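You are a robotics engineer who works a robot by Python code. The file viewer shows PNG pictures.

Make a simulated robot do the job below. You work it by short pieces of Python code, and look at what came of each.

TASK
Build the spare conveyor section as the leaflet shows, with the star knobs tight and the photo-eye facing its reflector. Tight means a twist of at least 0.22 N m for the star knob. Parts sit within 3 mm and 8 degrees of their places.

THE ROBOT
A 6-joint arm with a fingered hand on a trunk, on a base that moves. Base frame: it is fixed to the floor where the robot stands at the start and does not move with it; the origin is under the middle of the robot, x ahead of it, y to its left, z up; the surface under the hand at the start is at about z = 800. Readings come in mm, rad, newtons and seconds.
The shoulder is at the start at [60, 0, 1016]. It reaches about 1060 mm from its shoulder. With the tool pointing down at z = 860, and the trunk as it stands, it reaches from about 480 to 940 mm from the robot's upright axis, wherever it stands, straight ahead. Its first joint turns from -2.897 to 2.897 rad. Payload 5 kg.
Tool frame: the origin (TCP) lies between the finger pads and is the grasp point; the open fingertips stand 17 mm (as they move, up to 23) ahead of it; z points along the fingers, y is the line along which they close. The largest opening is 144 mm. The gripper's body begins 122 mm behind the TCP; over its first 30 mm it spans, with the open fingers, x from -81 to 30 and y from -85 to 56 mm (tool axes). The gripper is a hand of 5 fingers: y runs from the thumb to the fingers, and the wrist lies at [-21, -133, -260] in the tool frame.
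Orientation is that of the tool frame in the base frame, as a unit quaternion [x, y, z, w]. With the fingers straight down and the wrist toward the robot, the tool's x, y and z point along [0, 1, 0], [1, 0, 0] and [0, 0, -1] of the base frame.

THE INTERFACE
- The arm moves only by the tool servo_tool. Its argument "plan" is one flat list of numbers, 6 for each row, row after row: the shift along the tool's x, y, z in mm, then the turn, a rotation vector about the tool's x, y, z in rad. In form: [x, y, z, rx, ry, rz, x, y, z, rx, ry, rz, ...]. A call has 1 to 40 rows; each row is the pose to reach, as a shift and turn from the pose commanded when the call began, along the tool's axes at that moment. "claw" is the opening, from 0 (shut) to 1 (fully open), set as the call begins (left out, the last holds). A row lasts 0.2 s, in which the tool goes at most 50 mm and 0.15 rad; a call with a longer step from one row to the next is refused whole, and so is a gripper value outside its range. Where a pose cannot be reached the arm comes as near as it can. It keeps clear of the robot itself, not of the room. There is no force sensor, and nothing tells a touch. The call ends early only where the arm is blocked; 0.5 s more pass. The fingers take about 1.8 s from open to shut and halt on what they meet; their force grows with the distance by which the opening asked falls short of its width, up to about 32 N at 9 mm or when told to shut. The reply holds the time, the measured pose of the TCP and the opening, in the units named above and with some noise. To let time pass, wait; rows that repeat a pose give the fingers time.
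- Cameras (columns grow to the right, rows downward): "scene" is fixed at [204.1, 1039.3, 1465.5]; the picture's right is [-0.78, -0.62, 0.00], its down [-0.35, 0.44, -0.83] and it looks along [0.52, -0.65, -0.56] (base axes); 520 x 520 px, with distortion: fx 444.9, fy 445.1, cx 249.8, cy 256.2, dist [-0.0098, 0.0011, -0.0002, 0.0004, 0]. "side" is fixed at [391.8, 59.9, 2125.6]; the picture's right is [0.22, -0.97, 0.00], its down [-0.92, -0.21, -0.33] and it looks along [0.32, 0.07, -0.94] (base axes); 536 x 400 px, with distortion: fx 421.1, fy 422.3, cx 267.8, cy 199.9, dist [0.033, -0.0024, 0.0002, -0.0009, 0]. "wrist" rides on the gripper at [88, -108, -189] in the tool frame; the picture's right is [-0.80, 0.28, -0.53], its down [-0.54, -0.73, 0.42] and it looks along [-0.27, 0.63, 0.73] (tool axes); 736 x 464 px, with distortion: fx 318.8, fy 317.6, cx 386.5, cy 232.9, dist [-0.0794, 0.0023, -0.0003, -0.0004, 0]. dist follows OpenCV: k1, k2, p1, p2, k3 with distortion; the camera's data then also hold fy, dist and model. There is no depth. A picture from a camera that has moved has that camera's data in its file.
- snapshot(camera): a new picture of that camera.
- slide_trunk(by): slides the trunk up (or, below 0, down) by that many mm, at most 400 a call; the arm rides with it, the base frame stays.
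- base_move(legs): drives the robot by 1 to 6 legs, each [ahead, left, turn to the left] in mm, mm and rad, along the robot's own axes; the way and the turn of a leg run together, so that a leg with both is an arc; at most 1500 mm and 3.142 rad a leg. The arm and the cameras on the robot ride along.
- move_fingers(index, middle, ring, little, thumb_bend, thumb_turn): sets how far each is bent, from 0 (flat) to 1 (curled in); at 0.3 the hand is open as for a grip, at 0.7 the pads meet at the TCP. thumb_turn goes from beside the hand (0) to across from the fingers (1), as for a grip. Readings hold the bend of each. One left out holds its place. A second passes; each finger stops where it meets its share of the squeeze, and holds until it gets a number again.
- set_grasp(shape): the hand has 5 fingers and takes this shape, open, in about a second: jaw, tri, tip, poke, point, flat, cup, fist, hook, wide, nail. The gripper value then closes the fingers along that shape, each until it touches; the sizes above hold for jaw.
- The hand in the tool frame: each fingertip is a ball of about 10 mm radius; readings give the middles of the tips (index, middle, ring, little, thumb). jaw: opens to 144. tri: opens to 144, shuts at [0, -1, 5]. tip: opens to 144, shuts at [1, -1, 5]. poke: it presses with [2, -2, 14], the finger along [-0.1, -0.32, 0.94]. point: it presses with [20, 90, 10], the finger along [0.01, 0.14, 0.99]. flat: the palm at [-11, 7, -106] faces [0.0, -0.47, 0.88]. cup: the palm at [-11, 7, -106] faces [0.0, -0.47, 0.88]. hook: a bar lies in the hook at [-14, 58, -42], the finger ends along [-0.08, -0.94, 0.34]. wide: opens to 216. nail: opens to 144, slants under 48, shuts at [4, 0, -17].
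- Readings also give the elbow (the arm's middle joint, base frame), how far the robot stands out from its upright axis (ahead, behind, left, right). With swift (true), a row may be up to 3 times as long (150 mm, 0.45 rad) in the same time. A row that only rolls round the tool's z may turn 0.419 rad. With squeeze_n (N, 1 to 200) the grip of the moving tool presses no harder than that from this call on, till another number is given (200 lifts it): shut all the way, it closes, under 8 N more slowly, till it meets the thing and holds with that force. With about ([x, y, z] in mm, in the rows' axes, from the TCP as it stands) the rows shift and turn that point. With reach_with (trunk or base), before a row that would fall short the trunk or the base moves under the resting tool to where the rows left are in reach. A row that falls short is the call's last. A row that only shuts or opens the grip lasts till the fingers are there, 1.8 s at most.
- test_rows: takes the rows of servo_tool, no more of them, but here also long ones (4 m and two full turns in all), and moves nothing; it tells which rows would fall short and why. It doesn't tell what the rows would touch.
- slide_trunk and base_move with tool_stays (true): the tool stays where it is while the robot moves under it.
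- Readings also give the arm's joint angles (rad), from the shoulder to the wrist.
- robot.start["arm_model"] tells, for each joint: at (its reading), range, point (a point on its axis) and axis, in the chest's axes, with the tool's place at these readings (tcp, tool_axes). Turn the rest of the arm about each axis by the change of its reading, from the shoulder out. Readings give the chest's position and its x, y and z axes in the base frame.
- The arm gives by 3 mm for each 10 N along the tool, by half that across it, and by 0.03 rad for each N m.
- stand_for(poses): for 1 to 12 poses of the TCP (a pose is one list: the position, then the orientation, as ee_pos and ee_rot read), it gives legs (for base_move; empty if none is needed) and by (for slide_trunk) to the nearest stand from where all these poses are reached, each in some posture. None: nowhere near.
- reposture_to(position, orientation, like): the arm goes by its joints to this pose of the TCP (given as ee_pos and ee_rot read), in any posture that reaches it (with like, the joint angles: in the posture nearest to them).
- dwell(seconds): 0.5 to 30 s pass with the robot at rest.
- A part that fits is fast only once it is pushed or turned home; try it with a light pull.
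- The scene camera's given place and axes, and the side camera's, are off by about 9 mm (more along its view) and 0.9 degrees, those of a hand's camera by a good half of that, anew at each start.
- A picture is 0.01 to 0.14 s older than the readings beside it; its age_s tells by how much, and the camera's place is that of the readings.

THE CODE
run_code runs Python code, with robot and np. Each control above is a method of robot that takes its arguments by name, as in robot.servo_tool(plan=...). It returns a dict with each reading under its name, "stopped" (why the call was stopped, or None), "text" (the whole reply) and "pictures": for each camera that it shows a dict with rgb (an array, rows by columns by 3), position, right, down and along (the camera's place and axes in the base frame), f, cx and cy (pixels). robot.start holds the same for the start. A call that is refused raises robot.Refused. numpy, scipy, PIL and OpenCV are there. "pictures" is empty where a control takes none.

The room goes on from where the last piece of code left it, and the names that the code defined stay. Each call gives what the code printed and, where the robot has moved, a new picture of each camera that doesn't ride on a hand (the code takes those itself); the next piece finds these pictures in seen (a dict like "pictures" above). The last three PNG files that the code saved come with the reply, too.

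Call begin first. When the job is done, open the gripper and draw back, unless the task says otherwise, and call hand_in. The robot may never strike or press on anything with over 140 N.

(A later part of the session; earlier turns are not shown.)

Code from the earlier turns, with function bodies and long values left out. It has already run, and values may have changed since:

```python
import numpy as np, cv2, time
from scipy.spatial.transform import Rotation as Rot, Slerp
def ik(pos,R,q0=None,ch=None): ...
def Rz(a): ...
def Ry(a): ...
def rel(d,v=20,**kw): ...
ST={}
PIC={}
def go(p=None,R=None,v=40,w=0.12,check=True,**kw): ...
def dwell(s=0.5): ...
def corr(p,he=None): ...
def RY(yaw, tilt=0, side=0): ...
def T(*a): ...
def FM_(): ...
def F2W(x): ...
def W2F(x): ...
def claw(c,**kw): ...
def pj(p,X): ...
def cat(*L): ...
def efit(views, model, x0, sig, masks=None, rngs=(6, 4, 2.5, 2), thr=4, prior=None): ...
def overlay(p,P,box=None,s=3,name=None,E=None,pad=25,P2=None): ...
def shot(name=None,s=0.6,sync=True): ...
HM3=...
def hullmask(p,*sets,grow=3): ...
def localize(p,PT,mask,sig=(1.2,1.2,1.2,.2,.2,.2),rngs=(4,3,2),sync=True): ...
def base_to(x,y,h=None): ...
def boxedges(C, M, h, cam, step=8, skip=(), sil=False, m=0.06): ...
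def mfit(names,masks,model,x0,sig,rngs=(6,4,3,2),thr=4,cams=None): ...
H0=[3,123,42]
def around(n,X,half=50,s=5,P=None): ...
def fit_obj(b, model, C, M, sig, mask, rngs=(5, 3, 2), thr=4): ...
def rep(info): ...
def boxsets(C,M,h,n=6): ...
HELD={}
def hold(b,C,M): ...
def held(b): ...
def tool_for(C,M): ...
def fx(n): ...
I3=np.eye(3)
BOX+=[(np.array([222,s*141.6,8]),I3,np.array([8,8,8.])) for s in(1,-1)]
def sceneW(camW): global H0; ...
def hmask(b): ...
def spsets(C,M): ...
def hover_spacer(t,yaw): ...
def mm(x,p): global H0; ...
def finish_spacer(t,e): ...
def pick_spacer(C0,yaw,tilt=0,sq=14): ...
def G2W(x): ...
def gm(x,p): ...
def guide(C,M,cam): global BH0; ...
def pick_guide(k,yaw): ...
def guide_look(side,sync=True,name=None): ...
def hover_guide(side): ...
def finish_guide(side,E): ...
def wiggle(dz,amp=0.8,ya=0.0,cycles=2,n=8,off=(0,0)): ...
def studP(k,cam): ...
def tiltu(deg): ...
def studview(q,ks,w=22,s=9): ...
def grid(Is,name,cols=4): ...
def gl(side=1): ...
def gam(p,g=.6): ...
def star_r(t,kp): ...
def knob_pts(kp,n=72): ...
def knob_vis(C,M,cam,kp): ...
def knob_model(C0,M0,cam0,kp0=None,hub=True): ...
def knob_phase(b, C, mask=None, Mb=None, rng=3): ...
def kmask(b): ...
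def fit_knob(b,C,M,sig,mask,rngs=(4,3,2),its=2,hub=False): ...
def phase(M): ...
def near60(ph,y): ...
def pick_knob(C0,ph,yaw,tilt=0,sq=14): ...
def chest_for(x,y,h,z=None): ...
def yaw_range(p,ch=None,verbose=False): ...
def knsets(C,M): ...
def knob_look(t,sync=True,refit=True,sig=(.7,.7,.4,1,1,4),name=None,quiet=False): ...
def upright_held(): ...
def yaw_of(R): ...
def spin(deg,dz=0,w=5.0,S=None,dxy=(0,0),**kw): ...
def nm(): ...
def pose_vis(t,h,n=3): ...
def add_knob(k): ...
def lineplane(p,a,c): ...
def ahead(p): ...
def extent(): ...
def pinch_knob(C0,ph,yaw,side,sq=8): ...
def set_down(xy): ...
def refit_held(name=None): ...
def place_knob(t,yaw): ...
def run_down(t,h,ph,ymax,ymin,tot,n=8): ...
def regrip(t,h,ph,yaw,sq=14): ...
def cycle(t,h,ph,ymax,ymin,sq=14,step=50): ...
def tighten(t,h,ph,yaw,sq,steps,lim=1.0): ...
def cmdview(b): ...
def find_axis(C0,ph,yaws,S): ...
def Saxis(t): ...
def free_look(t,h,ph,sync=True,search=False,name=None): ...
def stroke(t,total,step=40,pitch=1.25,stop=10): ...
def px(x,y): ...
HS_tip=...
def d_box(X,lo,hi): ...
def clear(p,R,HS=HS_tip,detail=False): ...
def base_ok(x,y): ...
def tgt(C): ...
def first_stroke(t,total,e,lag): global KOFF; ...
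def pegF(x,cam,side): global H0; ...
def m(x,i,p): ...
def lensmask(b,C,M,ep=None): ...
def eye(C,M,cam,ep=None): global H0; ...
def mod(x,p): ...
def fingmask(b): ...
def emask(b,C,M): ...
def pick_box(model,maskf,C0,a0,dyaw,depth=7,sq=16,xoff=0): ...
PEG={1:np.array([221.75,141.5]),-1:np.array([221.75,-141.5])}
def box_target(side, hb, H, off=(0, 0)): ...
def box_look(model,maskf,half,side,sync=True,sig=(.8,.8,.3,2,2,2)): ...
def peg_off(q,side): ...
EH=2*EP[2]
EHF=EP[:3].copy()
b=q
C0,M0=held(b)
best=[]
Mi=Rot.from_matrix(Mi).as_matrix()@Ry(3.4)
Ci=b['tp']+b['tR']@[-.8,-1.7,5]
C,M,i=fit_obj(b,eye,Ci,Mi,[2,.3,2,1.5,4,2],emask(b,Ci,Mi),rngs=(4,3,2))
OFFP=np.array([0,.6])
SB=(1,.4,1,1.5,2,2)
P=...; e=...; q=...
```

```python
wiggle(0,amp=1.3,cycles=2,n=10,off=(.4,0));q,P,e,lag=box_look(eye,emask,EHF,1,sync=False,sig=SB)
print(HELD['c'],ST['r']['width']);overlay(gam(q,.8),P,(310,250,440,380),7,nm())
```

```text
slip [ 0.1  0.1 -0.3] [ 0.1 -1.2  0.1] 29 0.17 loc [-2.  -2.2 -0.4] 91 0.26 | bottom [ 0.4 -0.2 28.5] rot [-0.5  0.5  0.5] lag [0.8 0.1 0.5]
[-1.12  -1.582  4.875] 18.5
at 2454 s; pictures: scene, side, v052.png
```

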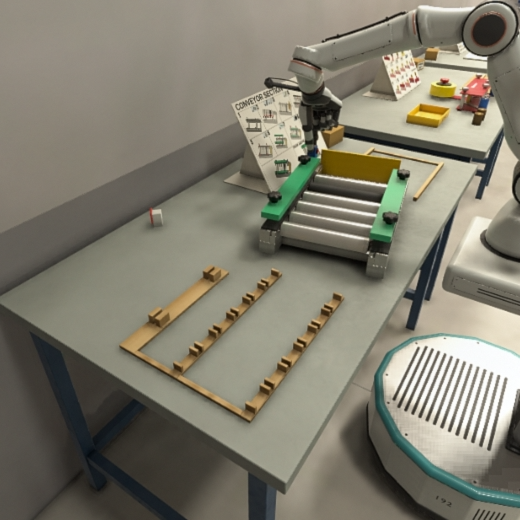

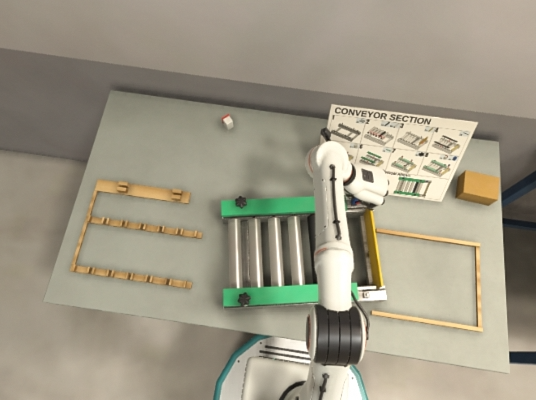

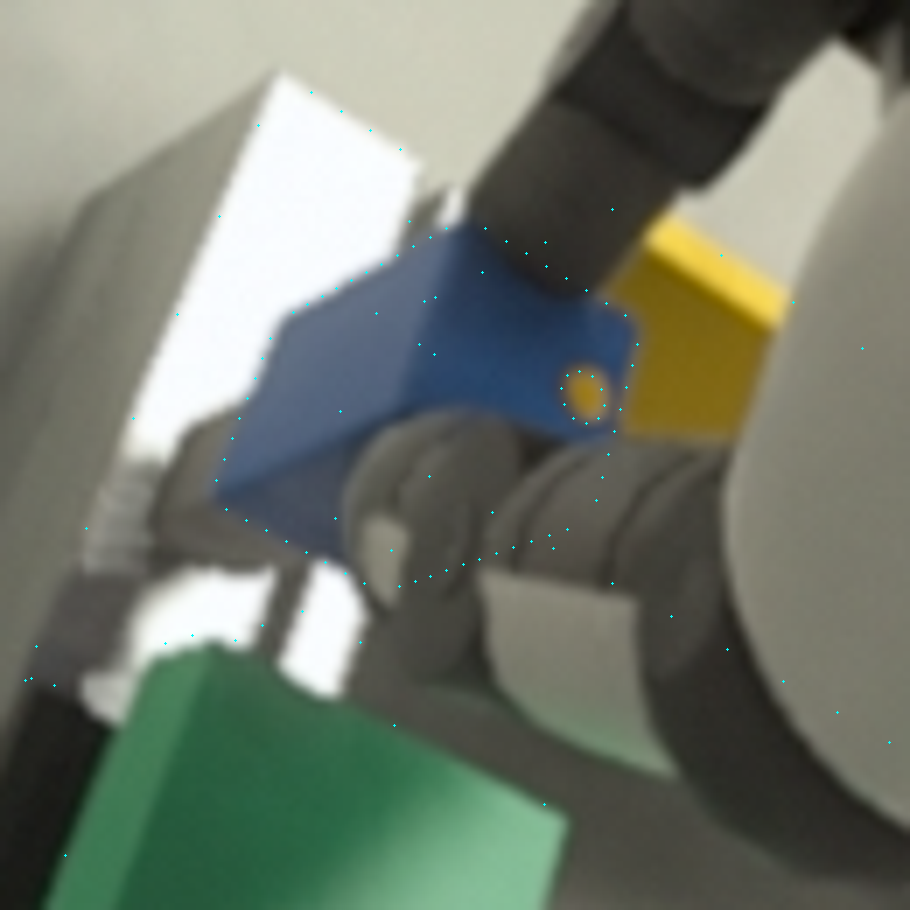

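```python
for k in range(4):
    rel([0,0,-2.5],v=1.25,quiet=True);q,P,e,lag=box_look(eye,emask,EHF,1,sync=False,sig=SB);print('   ',HELD['c'],ST['r']['width'])
    if lag[2]>2.6 or e[2]<22:break
overlay(gam(q,.8),P,(310,250,440,380),7,nm())
```

```text
slip [ 0.3 -0.   0.2] [-0.1  0.5  0. ] 29 0.14 loc [-1.1 -1.1  0.2] 90 0.3 | bottom [ 0.7 -0.8 24.7] rot [-0.1  0.5  0.6] lag [-0.2 -0.5 -0.6]
    [-0.841 -1.617  5.043] 18.5
slip [ 0. -0. -0.] [-0.1 -0.4  0.1] 29 0.16 loc [-0.7 -1.3  0.5] 86 0.31 | bottom [ 0.8 -0.7 22.6] rot [-0.5  0.7  0.6] lag [ 0.2 -0.7 -0.3]
    [-0.793 -1.625  5.   ] 18.5
slip [ 0.   0.  -0.2] [ 0.2 -0.  -0.5] 30 0.15 loc [-0.9 -0.6 -0.7] 88 0.33 | bottom [ 0.6 -0.3 20.7] rot [-0.5  0.5  0.1] lag [ 0.4 -0.2  0.1]
    [-0.777 -1.598  4.795] 18.5
at 2459 s; pictures: scene, side, v053.png
```

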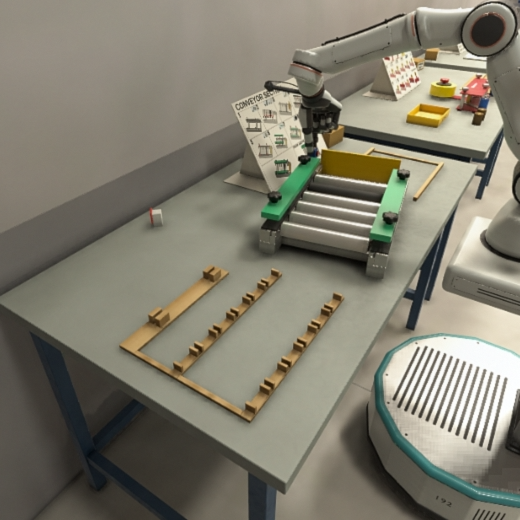

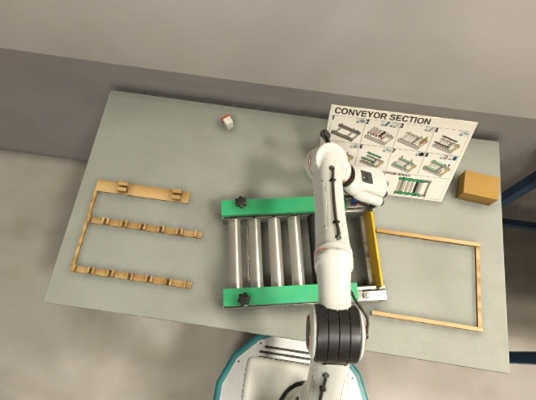

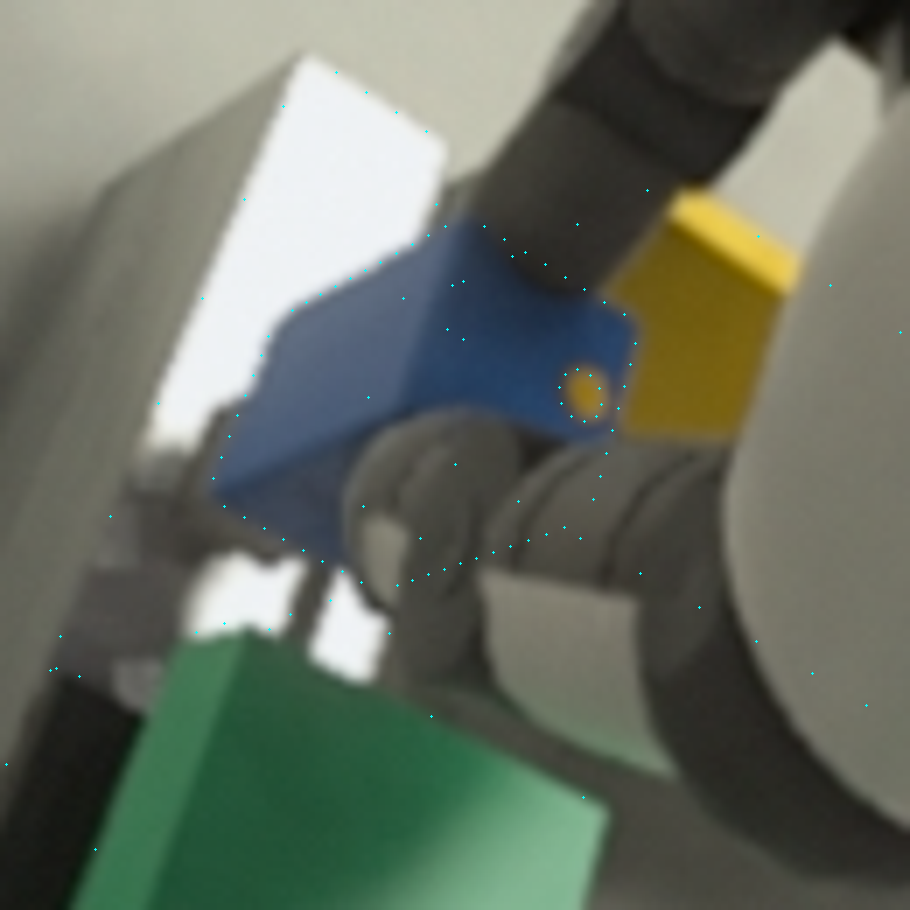

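```python
for k in range(3):
    rel([0,0,-2],v=1,quiet=True);q,P,e,lag=box_look(eye,emask,EHF,1,sync=False,sig=SB);print('   ',HELD['c'],ST['r']['width'])
    if lag[2]>2.6:break
```

```text
slip [ 0.1  0.  -0.3] [-0.1 -0.  -1.2] 30 0.15 loc [-0.8 -1.9  0.5] 84 0.28 | bottom [ 0.3 -0.3 18.3] rot [-0.7  0.5 -1. ] lag [ 0.3  0.1 -0.5]
    [-0.638 -1.578  4.544] 18.5
slip [-0.1  0.1 -0.4] [ 0.3 -0.  -0.5] 32 0.19 loc [-0.9 -2.   0.5] 87 0.31 | bottom [ 0.7 -0.5 18.3] rot [-0.6  0.2 -1.5] lag [0.2 0.  1.2]
    [-0.772 -1.505  4.18 ] 19.0
slip [-0.2 -0.  -0.1] [-0.3  0.3 -0.7] 28 0.2 loc [ 1.2 -1.   1.1] 76 0.29 | bottom [ 0.3  1.7 18.8] rot [-0.5  0.4 -2.3] lag [2.4 0.8 3.5]
    [-1.018 -1.537  4.054] 19.0
at 2462 s; pictures: scene, side
```

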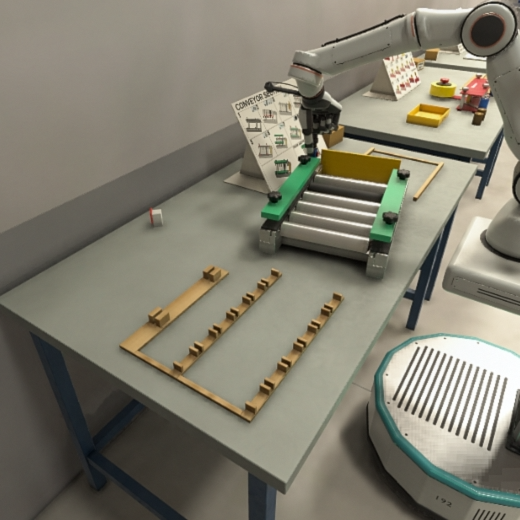

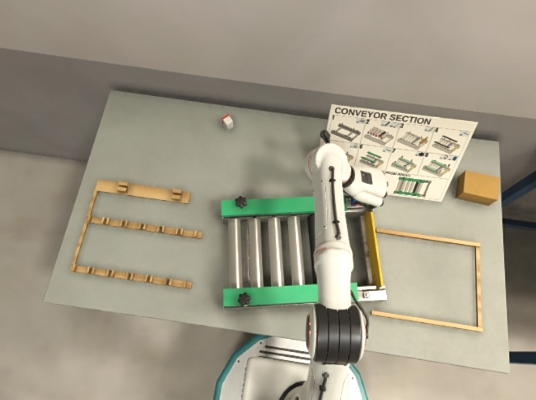

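```python
rel([0,0,2.5],v=1.5,quiet=True);claw(0.21);dwell(.5);rel([0,0,20],v=5,quiet=True);rel([0,0,25],v=10,quiet=True)
def seat_fit(model,maskf,half,side,views,hb=21.3):
    V=[];C0,M0=box_target(side,hb,2*half[2])
    for d,yaw in views:
        p=F2W(np.r_[PEG[side],0]+d);go(p,RY(yaw),v=15,w=.1,quiet=True);b=shot(sync=False)
        q,i2=localize(b,sceneW(b['position']),HM3|kmask(b)|hullmask(b,*boxsets(C0-M0[:,2]*half[2],M0,half+[5,3,1],1)));V.append((q,maskf(q,C0,M0)));print(i2['x'].round(1),i2['n'],i2['med'])
    def pose(x): return C0+FM_()@x[:3],FM_()@Rot.from_rotvec(np.radians(x[3:6])).as_matrix()@FM_().T@M0
    def m(x,i,p):
        C,M=pose(x);return model(C+x[6+3*i:9+3*i],M,p['position'])
    x,info=efit([v[0] for v in V],m,np.zeros(6+3*len(V)),np.r_[2,2,4,3,3,4,np.ones(3*len(V))*.6],[v[1] for v in V],rngs=(5,3,2))
    print('seat dev (u,v,z,rot)',x[:6].round(2),info['n'],info['med'],info['sd'][:6])
    return [around(gam(v[0],.8),C0-[0,0,25],45,5,m(x,i,v[0])[0]) for i,v in enumerate(V)],V
ims,V=seat_fit(eye,emask,EHF,1,[((20,-50,110),-50),((50,-40,105),10),((70,-30,105),60),((70,-10,105),95)])
grid(ims,nm())
```

```text
[ 0.4  0.   0.4  0.2  0.1 -0.1] 67 0.19
[-0.3 -0.5  0.5  0.3  0.2  0. ] 139 0.34
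[ 0.3 -0.5  0.   0.1  0.1 -0. ] 305 0.3
[-0.4  0.1 -1.6  0.  -0.   0.1] 339 0.35
seat dev (u,v,z,rot) [ 0.26  0.68 -0.9  -0.44  0.33 -0.2 ] 215 0.24 [0.34 0.39 0.59 0.29 0.26 0.49]
at 2478 s; pictures: scene, side, v054.png
```

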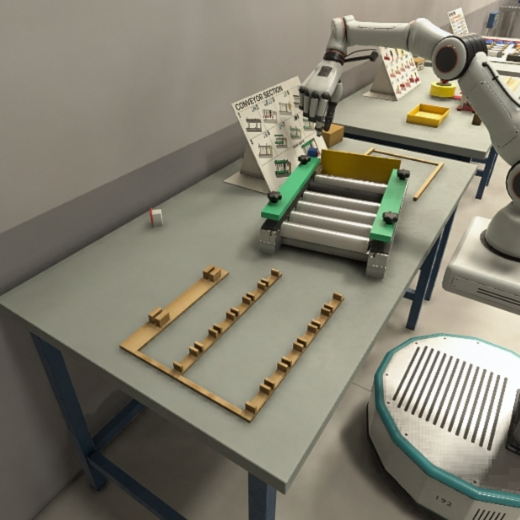

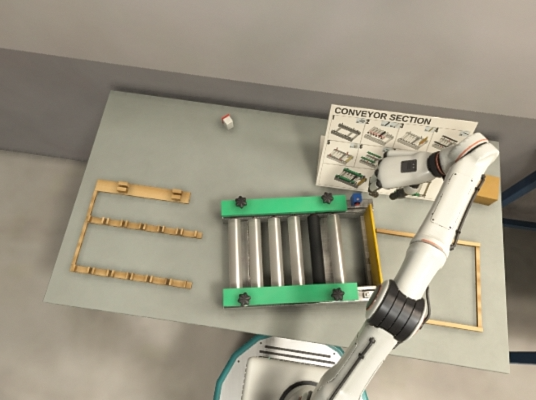

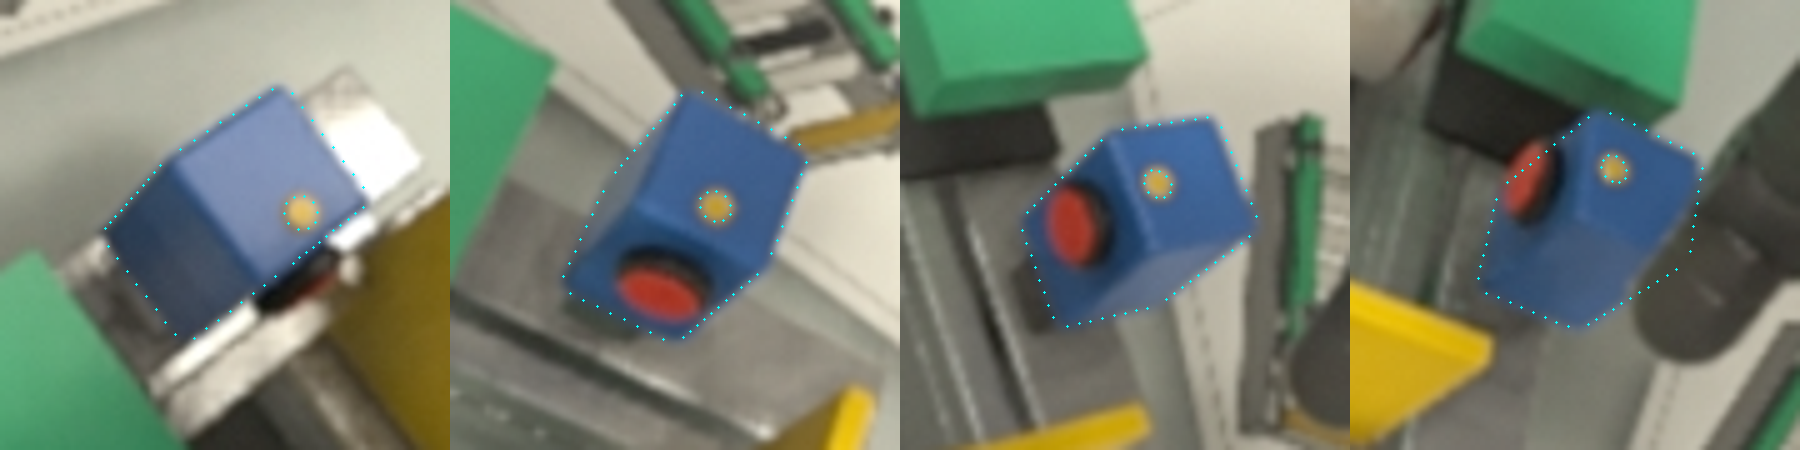

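```python
Ce,Me=box_target(1,20.8,EH);BOX.append((W2F(Ce)-[0,0,21],FM_().T@Me,EHF+[4,0,0]))
go([800,-150,1020],RY(10),v=20,w=.1,quiet=True)
base_to(200,300,0.074)
R0_=np.array([1096.6,342.8,840.]);ims=[];claw(0.33)
for k,(d,yaw) in enumerate([((-60,-60,70),20),((-50,-110,50),45),((-20,-70,65),-20)]):
    p=R0_+d
    go([p[0],p[1],960],RY(yaw),v=20,w=.1,quiet=True);go(p,v=15,quiet=True);b=shot('RF%d'%k)
    ims.append(around(gam(b,.8),R0_-[0,0,18],45,7));go([p[0],p[1],935],v=15,quiet=True)
grid(ims,nm())
```

```text
base None [199.9, 308.4, 0.076] [201.2, 308.6, 1012.7] [796.2, 261.4, 1021.2]
at 2501 s; pictures: scene, side, v055.png
```

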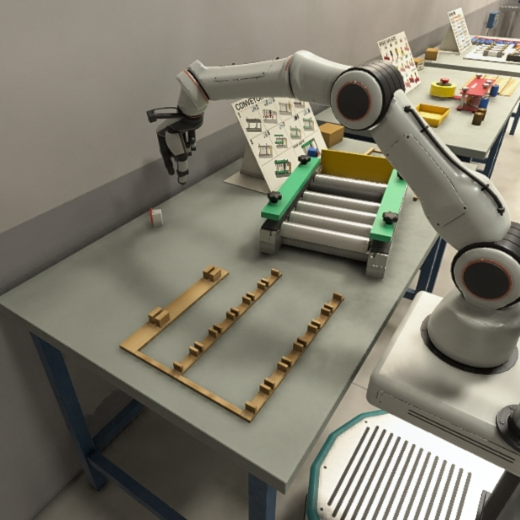

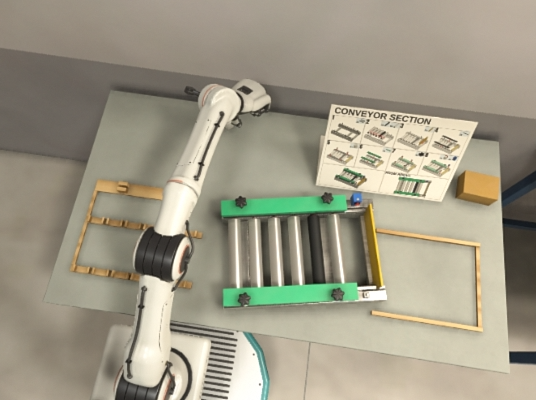

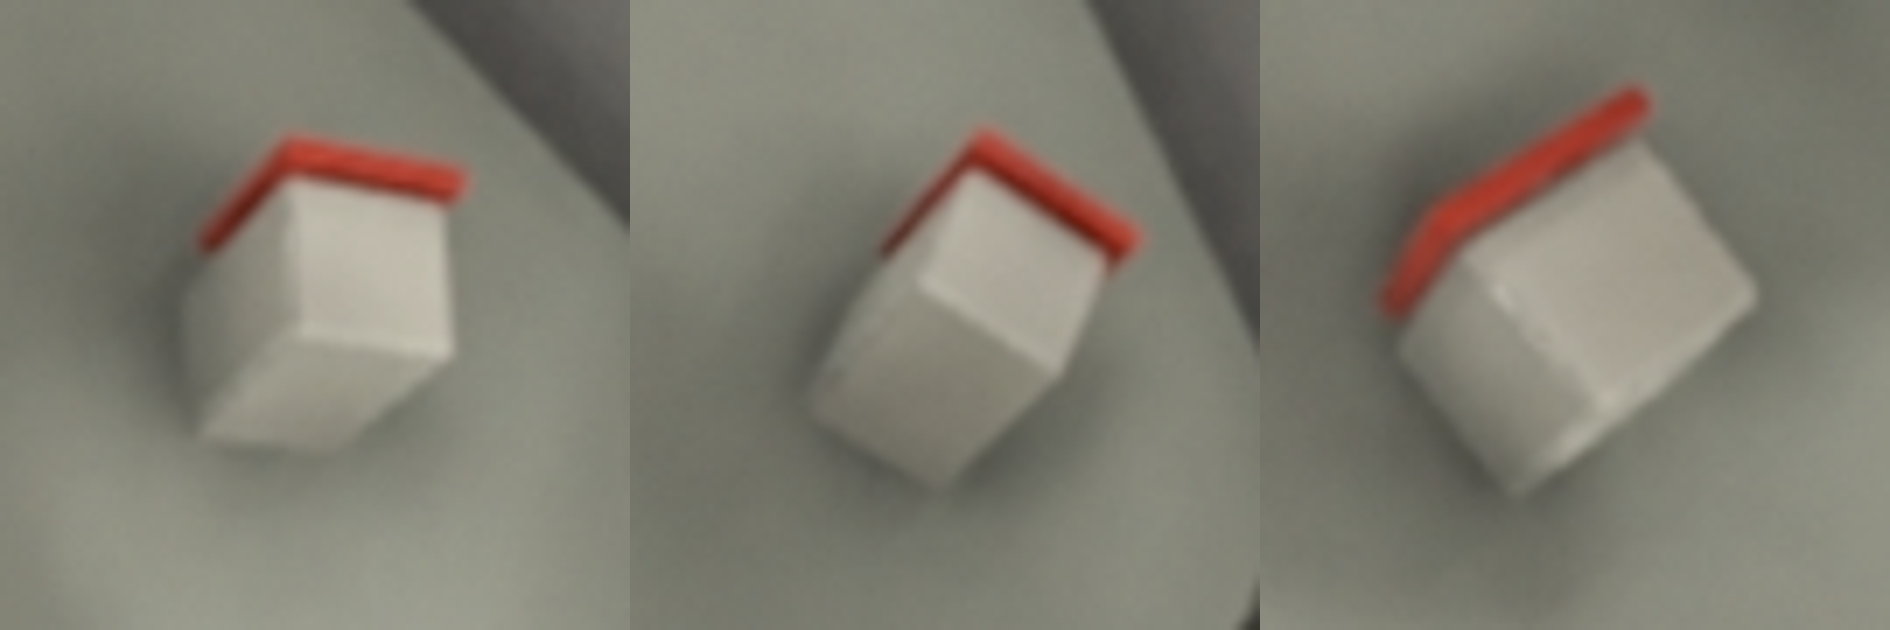

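```python
RP=np.array([12.3,12.1,21,3.,15,2,-28])  # body halves, plate thickness, half width, top, bottom
def rboxes(rp): return [(np.array([0,0,-rp[2]]),np.array(rp[:3])),(np.array([rp[0]+rp[3]/2,0,(rp[5]+rp[6])/2]),np.array([rp[3]/2,rp[4],(rp[5]-rp[6])/2]))]
def hitbox(P,c,B,h):
    d=c-P;t1=(B-h-P)/d;t2=(B+h-P)/d;a=np.minimum(t1,t2).max(1);e=np.maximum(t1,t2).min(1);return (a<e)&(e>0.002)
def refl(C,M,cam,rp=None):
    global H0
    rp=RP if rp is None else rp;c=(np.array(cam)-C)@M;B=rboxes(rp);B0=rboxes(RP);L=[]
    for k in(0,1):
        H0=np.array([16.,16,22]) if k==0 else np.array([1,18.,18])
        P,Tn=boxedges(B[k][0],I3,B[k][1],c,step=4,sil=True,m=.1);P0,_=boxedges(B0[k][0],I3,B0[k][1],c,step=4,sil=True,m=.1)
        with np.errstate(all='ignore'): oc=hitbox(P0,c,B0[1-k][0],B0[1-k][1]+.6)
        if k==1: oc|=np.abs(Tn[:,0])>.5
        P[oc]=c;L.append((C+P@M.T,Tn@M.T))
    return cat(*L)
names=['RF0','RF1','RF2','KA2']
def tp(n,k,x,y): return tuple(pj(corr(PIC[n]),R0_-[0,0,18])[0].round()+(np.array([x-630*k,y])/7-45.5))
A=T('RF0',tp('RF0',0,298,328),'RF1',tp('RF1',1,918,282),'RF2',tp('RF2',2,1598,404));B=T('RF0',tp('RF0',0,452,352),'RF1',tp('RF1',1,1058,372),'RF2',tp('RF2',2,1757,295));print(A,B)
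d=B[0]-A[0];AR=np.degrees(np.arctan2(d[1],d[0]))+90;CR=(A[0]+B[0])/2+Rz(AR)@[12,0,0];CR[2]=841.3;print(AR,CR)
x=np.r_[CR,AR,RP]
def mod(x,p): return refl(x[:3],Rz(x[3]),p['position'],x[4:])
for it in range(2):
    x,info=mfit(names,[None]*4,mod,x,[2,2,1,3,.3,.3,.3,1,2,2,3],rngs=(4,3,2),thr=2.5);RP=x[4:].copy()
CR=x[:3].copy();AR=x[3]
grid([overlay(gam(v,.8),P,None,6,pad=8) for v,P in zip(info['vs'],info['P'])],nm())
```

```text
(array([1081.813,  342.248,  837.781]), [0.88, 0.89, 0.82]) (array([1099.118,  325.386,  838.462]), [0.81, 1.05, 1.08])
45.742980021232604 [1098.84   342.411  841.3  ]
[1097.67  342.75  840.92   47.5    12.48   12.6    20.66    4.86   14.14    2.22  -27.95] 230 0.14 [0.65 0.5  0.82 0.33 0.16 0.08 0.2  0.36 0.15 0.53 3.  ]
[1097.61  342.7   840.47   47.37   12.39   12.68   20.47    5.11   14.18    2.48  -27.91] 225 0.12 [0.65 0.5  0.82 0.34 0.16 0.08 0.2  0.35 0.16 0.53 3.  ]
at 2501 s; pictures: none, as the robot has not moved
```

```python
grid([overlay(gam(v,.8),P,None,6,pad=8) for v,P in zip(info['vs'],info['P'])],nm(),2)
R=RY(AR);p=CR+Rz(AR)@[2.5,0,-14]-R@[0,0,4.5];X=p+HS_tip[:,:3]@R.T
print('wall clearance',((1185-0.075*(X[:,1]-500)-X[:,0])-HS_tip[:,3]).min(),ik(p,R),ik(p+[0,0,60],R))
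```

```text
wall clearance 15.178309145511093 (array([ 0.181,  1.359,  0.   ,  0.205,  0.138,  1.422, -1.441]), 3.1714291753587136) (array([ 0.181,  1.283,  0.   ,  0.205,  0.1  ,  1.487, -1.426]), 9.09503082577398)
at 2501 s; pictures: v057.png
```

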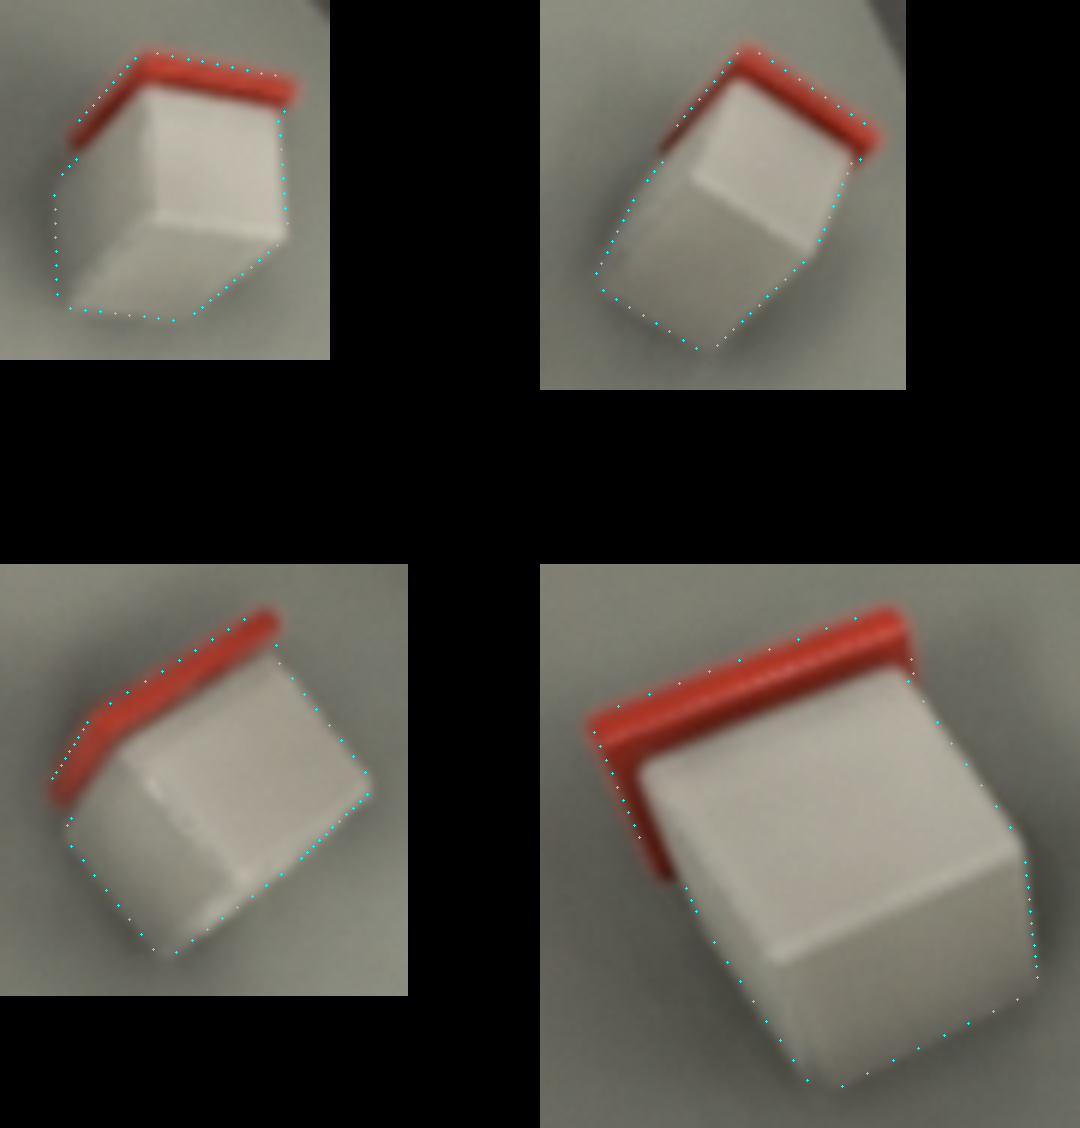

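```python
go([950,300,960],RY(20),v=20,quiet=True)
base_to(208,180,0.074)
def rmask(b,C,M): return kmask(b)
R=RY(AR,0,-7);p=CR+Rz(AR)@[2,0,-15]-R@[0,0,4.5];X=p+HS_tip[:,:3]@R.T
print('wall clearance',((1185-0.075*(X[:,1]-500)-X[:,0])-HS_tip[:,3]).min(),ik(p,R),ik(p+[0,0,60],R))
def pick_box(model,maskf,C0,a0,dyaw,depth=7,sq=16,xoff=0,side=0):
    M=Rz(a0);R=RY(a0+dyaw,0,side);Gc=np.array([0,-1,4.5]);g=lambda C,M:C+M@[xoff,0,-depth]
    go(g(C0,M)-R@Gc+[-25,0,62],R,v=20,w=.1,quiet=True);b=shot();C,M,i1=fit_obj(b,model,C0,M,[3,3,.6,.2,.2,3],maskf(b,C0,M),rngs=(6,4,2),thr=2.5);print(C,phase(M),rep(i1))
    R=RY(phase(M)+dyaw,0,side)
    go(g(C,M)-R@Gc+[0,0,38],R,v=6,quiet=True);b=shot();C,M,i1=fit_obj(b,model,C,M,[2,2,.5,.2,.2,2],maskf(b,C,M),thr=2.5);print(C,phase(M),rep(i1))
    go(g(C,M)-R@Gc+[0,0,12],R,v=6,quiet=True);b=shot();C,M,i1=fit_obj(b,model,C,M,[2,2,.5,.2,.2,2],maskf(b,C,M),thr=2.5);print(C,phase(M),rep(i1))
    go(g(C,M)-R@Gc,R,v=4,quiet=True);claw(0,squeeze_n=sq);r=dwell(.8);print(r['width'],r['fingertips'])
    b=shot(sync=False);C,M,i1=fit_obj(b,model,C,M,[2,2,.5,1,1,4],maskf(b,C,M),rngs=(4,3,2),thr=2.5);hold(b,C,M);print(HELD['c'],rep(i1));I0=around(gam(b,.8),C-[0,0,15],55,6,i1['P'])
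    rel([-6,0,12],v=4,quiet=True)
    b=shot(sync=False);C,M=held(b);C,M,i1=fit_obj(b,model,C,M,[1.5,1.5,.5,4,4,4],maskf(b,C,M),rngs=(4,3,2),thr=2.5);hold(b,C,M);print(HELD['c'],M[:,2].round(3),rep(i1))
    return [I0,around(gam(b,.8),C-[0,0,15],55,6,i1['P'])]
claw(0.31)
grid(pick_box(refl,rmask,CR,AR,0,depth=15,sq=9,xoff=2,side=-7),nm())
```

```text
base None [211.1, 179.4, 0.074] [210.4, 182.1, 1014.0] [959.6, 173.0, 960.7]
wall clearance 25.272641164670404 (array([-0.018,  1.052,  0.   ,  0.77 ,  0.229,  0.938, -1.268]), 2.0819579942146823e-13) (array([-0.019,  1.019,  0.   ,  0.682,  0.144,  1.068, -1.237]), 3.6129530461279106e-13)
[1098.138  342.463  840.366] 46.07109602373218 [ 0.18 -0.55 -0.11 -0.04  0.03 -1.3 ] n45 med0.22 sd[0.35 0.34 0.54 0.19 0.19 1.12]
[1096.97   343.206  840.061] 46.46715557265256 [-0.28  1.36 -0.3  -0.03 -0.    0.4 ] n51 med0.23 sd[0.28 0.27 0.44 0.19 0.19 0.87]
[1097.941  341.784  840.106] 47.08023154978587 [-0.36 -1.68  0.04 -0.04  0.04  0.61] n42 med0.17 sd[0.31 0.29 0.43 0.19 0.19 0.97]
24.3 [[-0.2, 20.6, 6.3], [-11.5, -4.8, -83.2], [-34.8, -5.7, -93.2], [-52.3, -7.0, -100.1], [-0.5, -25.6, 4.4]]
[ -1.316  -3.883 -10.084] [-0.77  0.16 -0.11 -0.41  0.56  1.14] n29 med0.17 sd[0.53 0.43 0.45 0.59 0.84 1.27]
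[ -1.304  -3.402 -10.082] [0.018 0.028 0.999] [ 0.48 -0.01  0.    0.33  1.25 -1.13] n30 med0.16 sd[0.73 0.49 0.45 0.72 1.3  1.41]
at 2520 s; pictures: scene, side, v058.png
```

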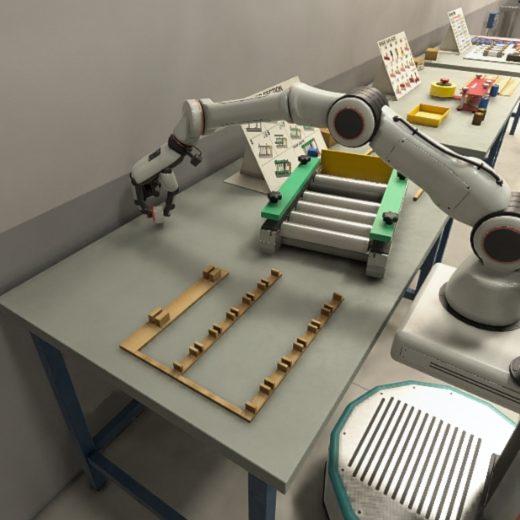

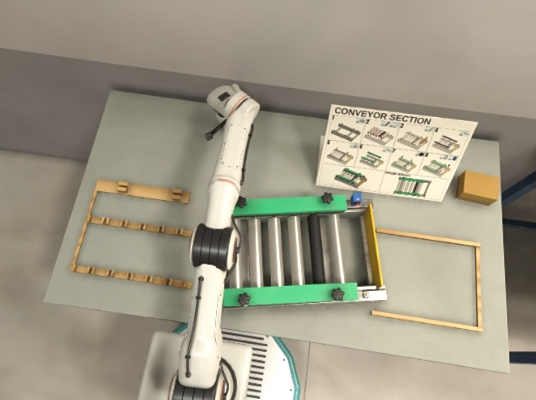

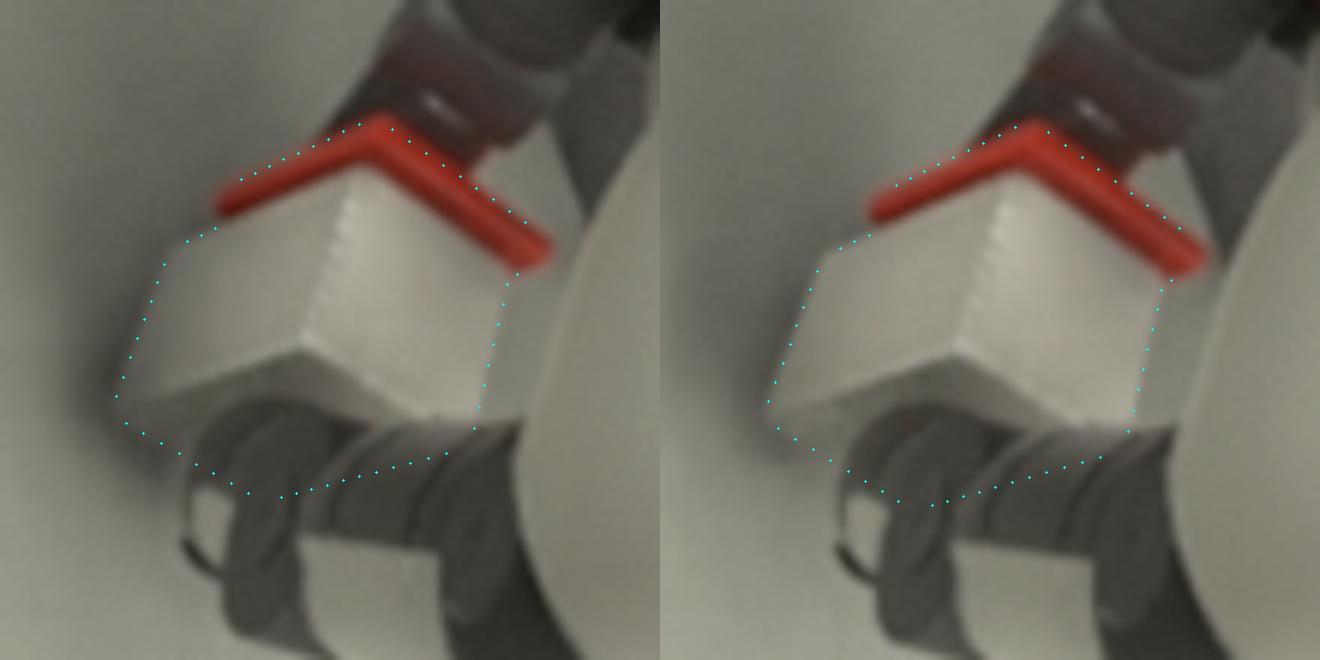

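```python
RHF=RP[:3].copy();RH=2*RP[2]
def check_held(model,maskf,lim=3):
    b=shot(sync=False);C0,M0=held(b);best=[]
    for dz in(0,3,6):
        Cc=C0-M0[:,2]*dz;C,M,i=fit_obj(b,model,Cc,M0,[2,.5,2,2,4,3],maskf(b,Cc,M0),rngs=(5,3,2),thr=2.5);best.append((i['n']/(0.25+i['med'])-dz,C,M,i))
    s,C,M,i=max(best,key=lambda a:a[0]);c0=HELD['c'].copy();hold(b,C,M)
    print('held',HELD['c'].round(1),'up',M[:,2].round(3),i['n'],i['med'],ST['r']['width'])
    return around(gam(b,.8),C-[0,0,15],55,5,i['P']),np.linalg.norm(HELD['c']-c0)
ims=[]
go([1020,330,880],v=8,quiet=True);I,d=check_held(refl,rmask);ims.append(I)
if d<3:
    go([930,330,1020],RY(25,0,-7),v=10,w=.04,quiet=True);go([790,190,1020],RY(18,0,-7),v=12,w=.04,quiet=True);I,d=check_held(refl,rmask);ims.append(I)
grid(ims,nm())
```

```text
held [-1.3 -3.  -9.9] up [0.027 0.046 0.999] 25 0.16 24.3
held [ -1.2  -3.6 -10.1] up [0.041 0.015 0.999] 31 0.15 27.3
at 2531 s; pictures: scene, side, v059.png
```

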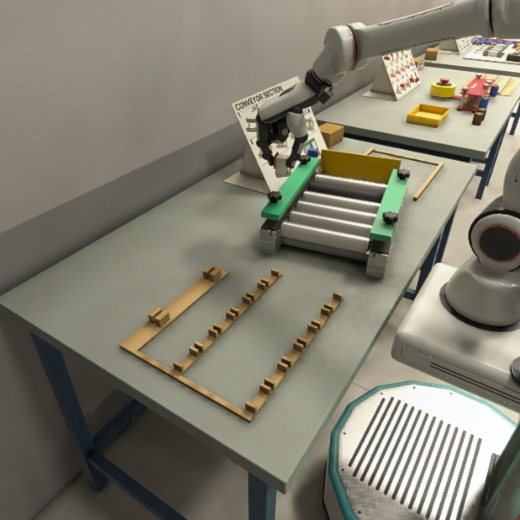

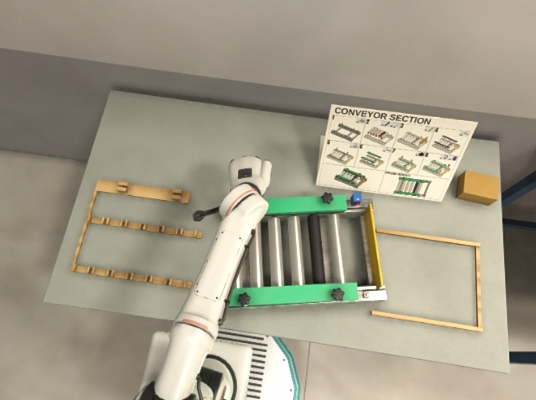

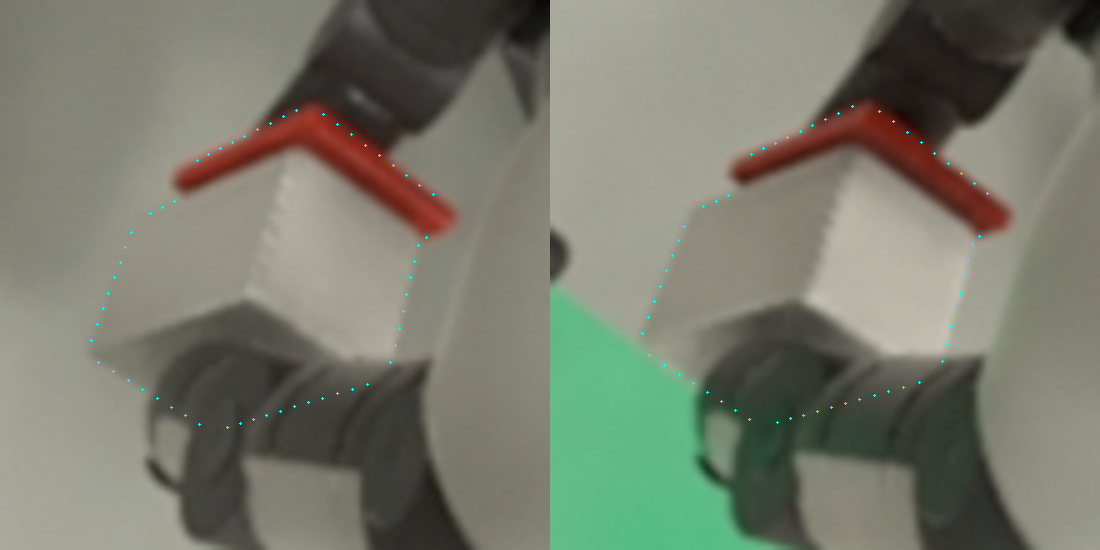

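```python
base_to(30,-200,0.074)
I,d=check_held(refl,rmask)
def box_look(model,maskf,half,side,sync=True,sig=(.8,.8,.3,2,2,2)):
    b=shot(sync=False);c0=HELD['c'].copy();M0=HELD['M'].copy();C,M=held(b)
    C,M,i=fit_obj(b,model,C,M,sig,maskf(b,C,M),rngs=(4,3,2),thr=2.5);hold(b,C,M)
    PT=sceneW(b['position']);om=hullmask(b,*boxsets(C-M[:,2]*half[2],M,half+[5,3,1],1))
    q,i2=localize(b,PT,HM3|kmask(b)|om,sync=sync);q['om']=om|kmask(b)
    C,M=held(q);e=W2F(C-M[:,2]*2*half[2])-np.r_[PEG[side],0];lag=q['tp']-ST['p']
    re=np.degrees(Rot.from_matrix(FM_().T@M@box_target(side,0,0)[1].T@FM_()).as_rotvec())
    print('slip',(HELD['c']-c0).round(1),np.degrees(Rot.from_matrix(M0.T@HELD['M']).as_rotvec()).round(1),i['n'],i['med'],'loc',i2['x'][:3].round(1),i2['n'],i2['med'],'| bottom',e.round(1),'rot',re.round(1),'lag',lag.round(1))
    return q,np.vstack([model(C,M,q['position'])[0],PT[0]]),e,lag
go(*tool_for(*box_target(-1,80,RH)),v=8,w=.03,quiet=True);q,P,e,lag=box_look(refl,rmask,RHF,-1,sig=(.8,.5,.5,1.5,1.5,1.5))
off,I2=peg_off(q,-1);overlay(q,P,(0,0,736,464),2,nm());grid([I,I2],nm())
```

```text
base None [26.6, -201.7, 0.075] [24.1, -201.4, 1014.0] [604.8, -194.8, 1020.4]
held [ -1.2  -2.5 -10.2] up [0.057 0.013 0.998] 30 0.16 25.4
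slip [ 0.3 -0.3  0.3] [ 0.4 -0.7 -0.8] 29 0.16 loc [ 0.7  0.5 -0.1] 287 0.31 | bottom [-3.3  0.3 79.8] rot [ 0.8  0.3 -0.6] lag [0. 0. 0.]
peg off [-0.71 -0.63 -0.04] 68 0.36 [0.23 0.24 0.39]
at 2537 s; pictures: scene, side, v060.png, v061.png
```

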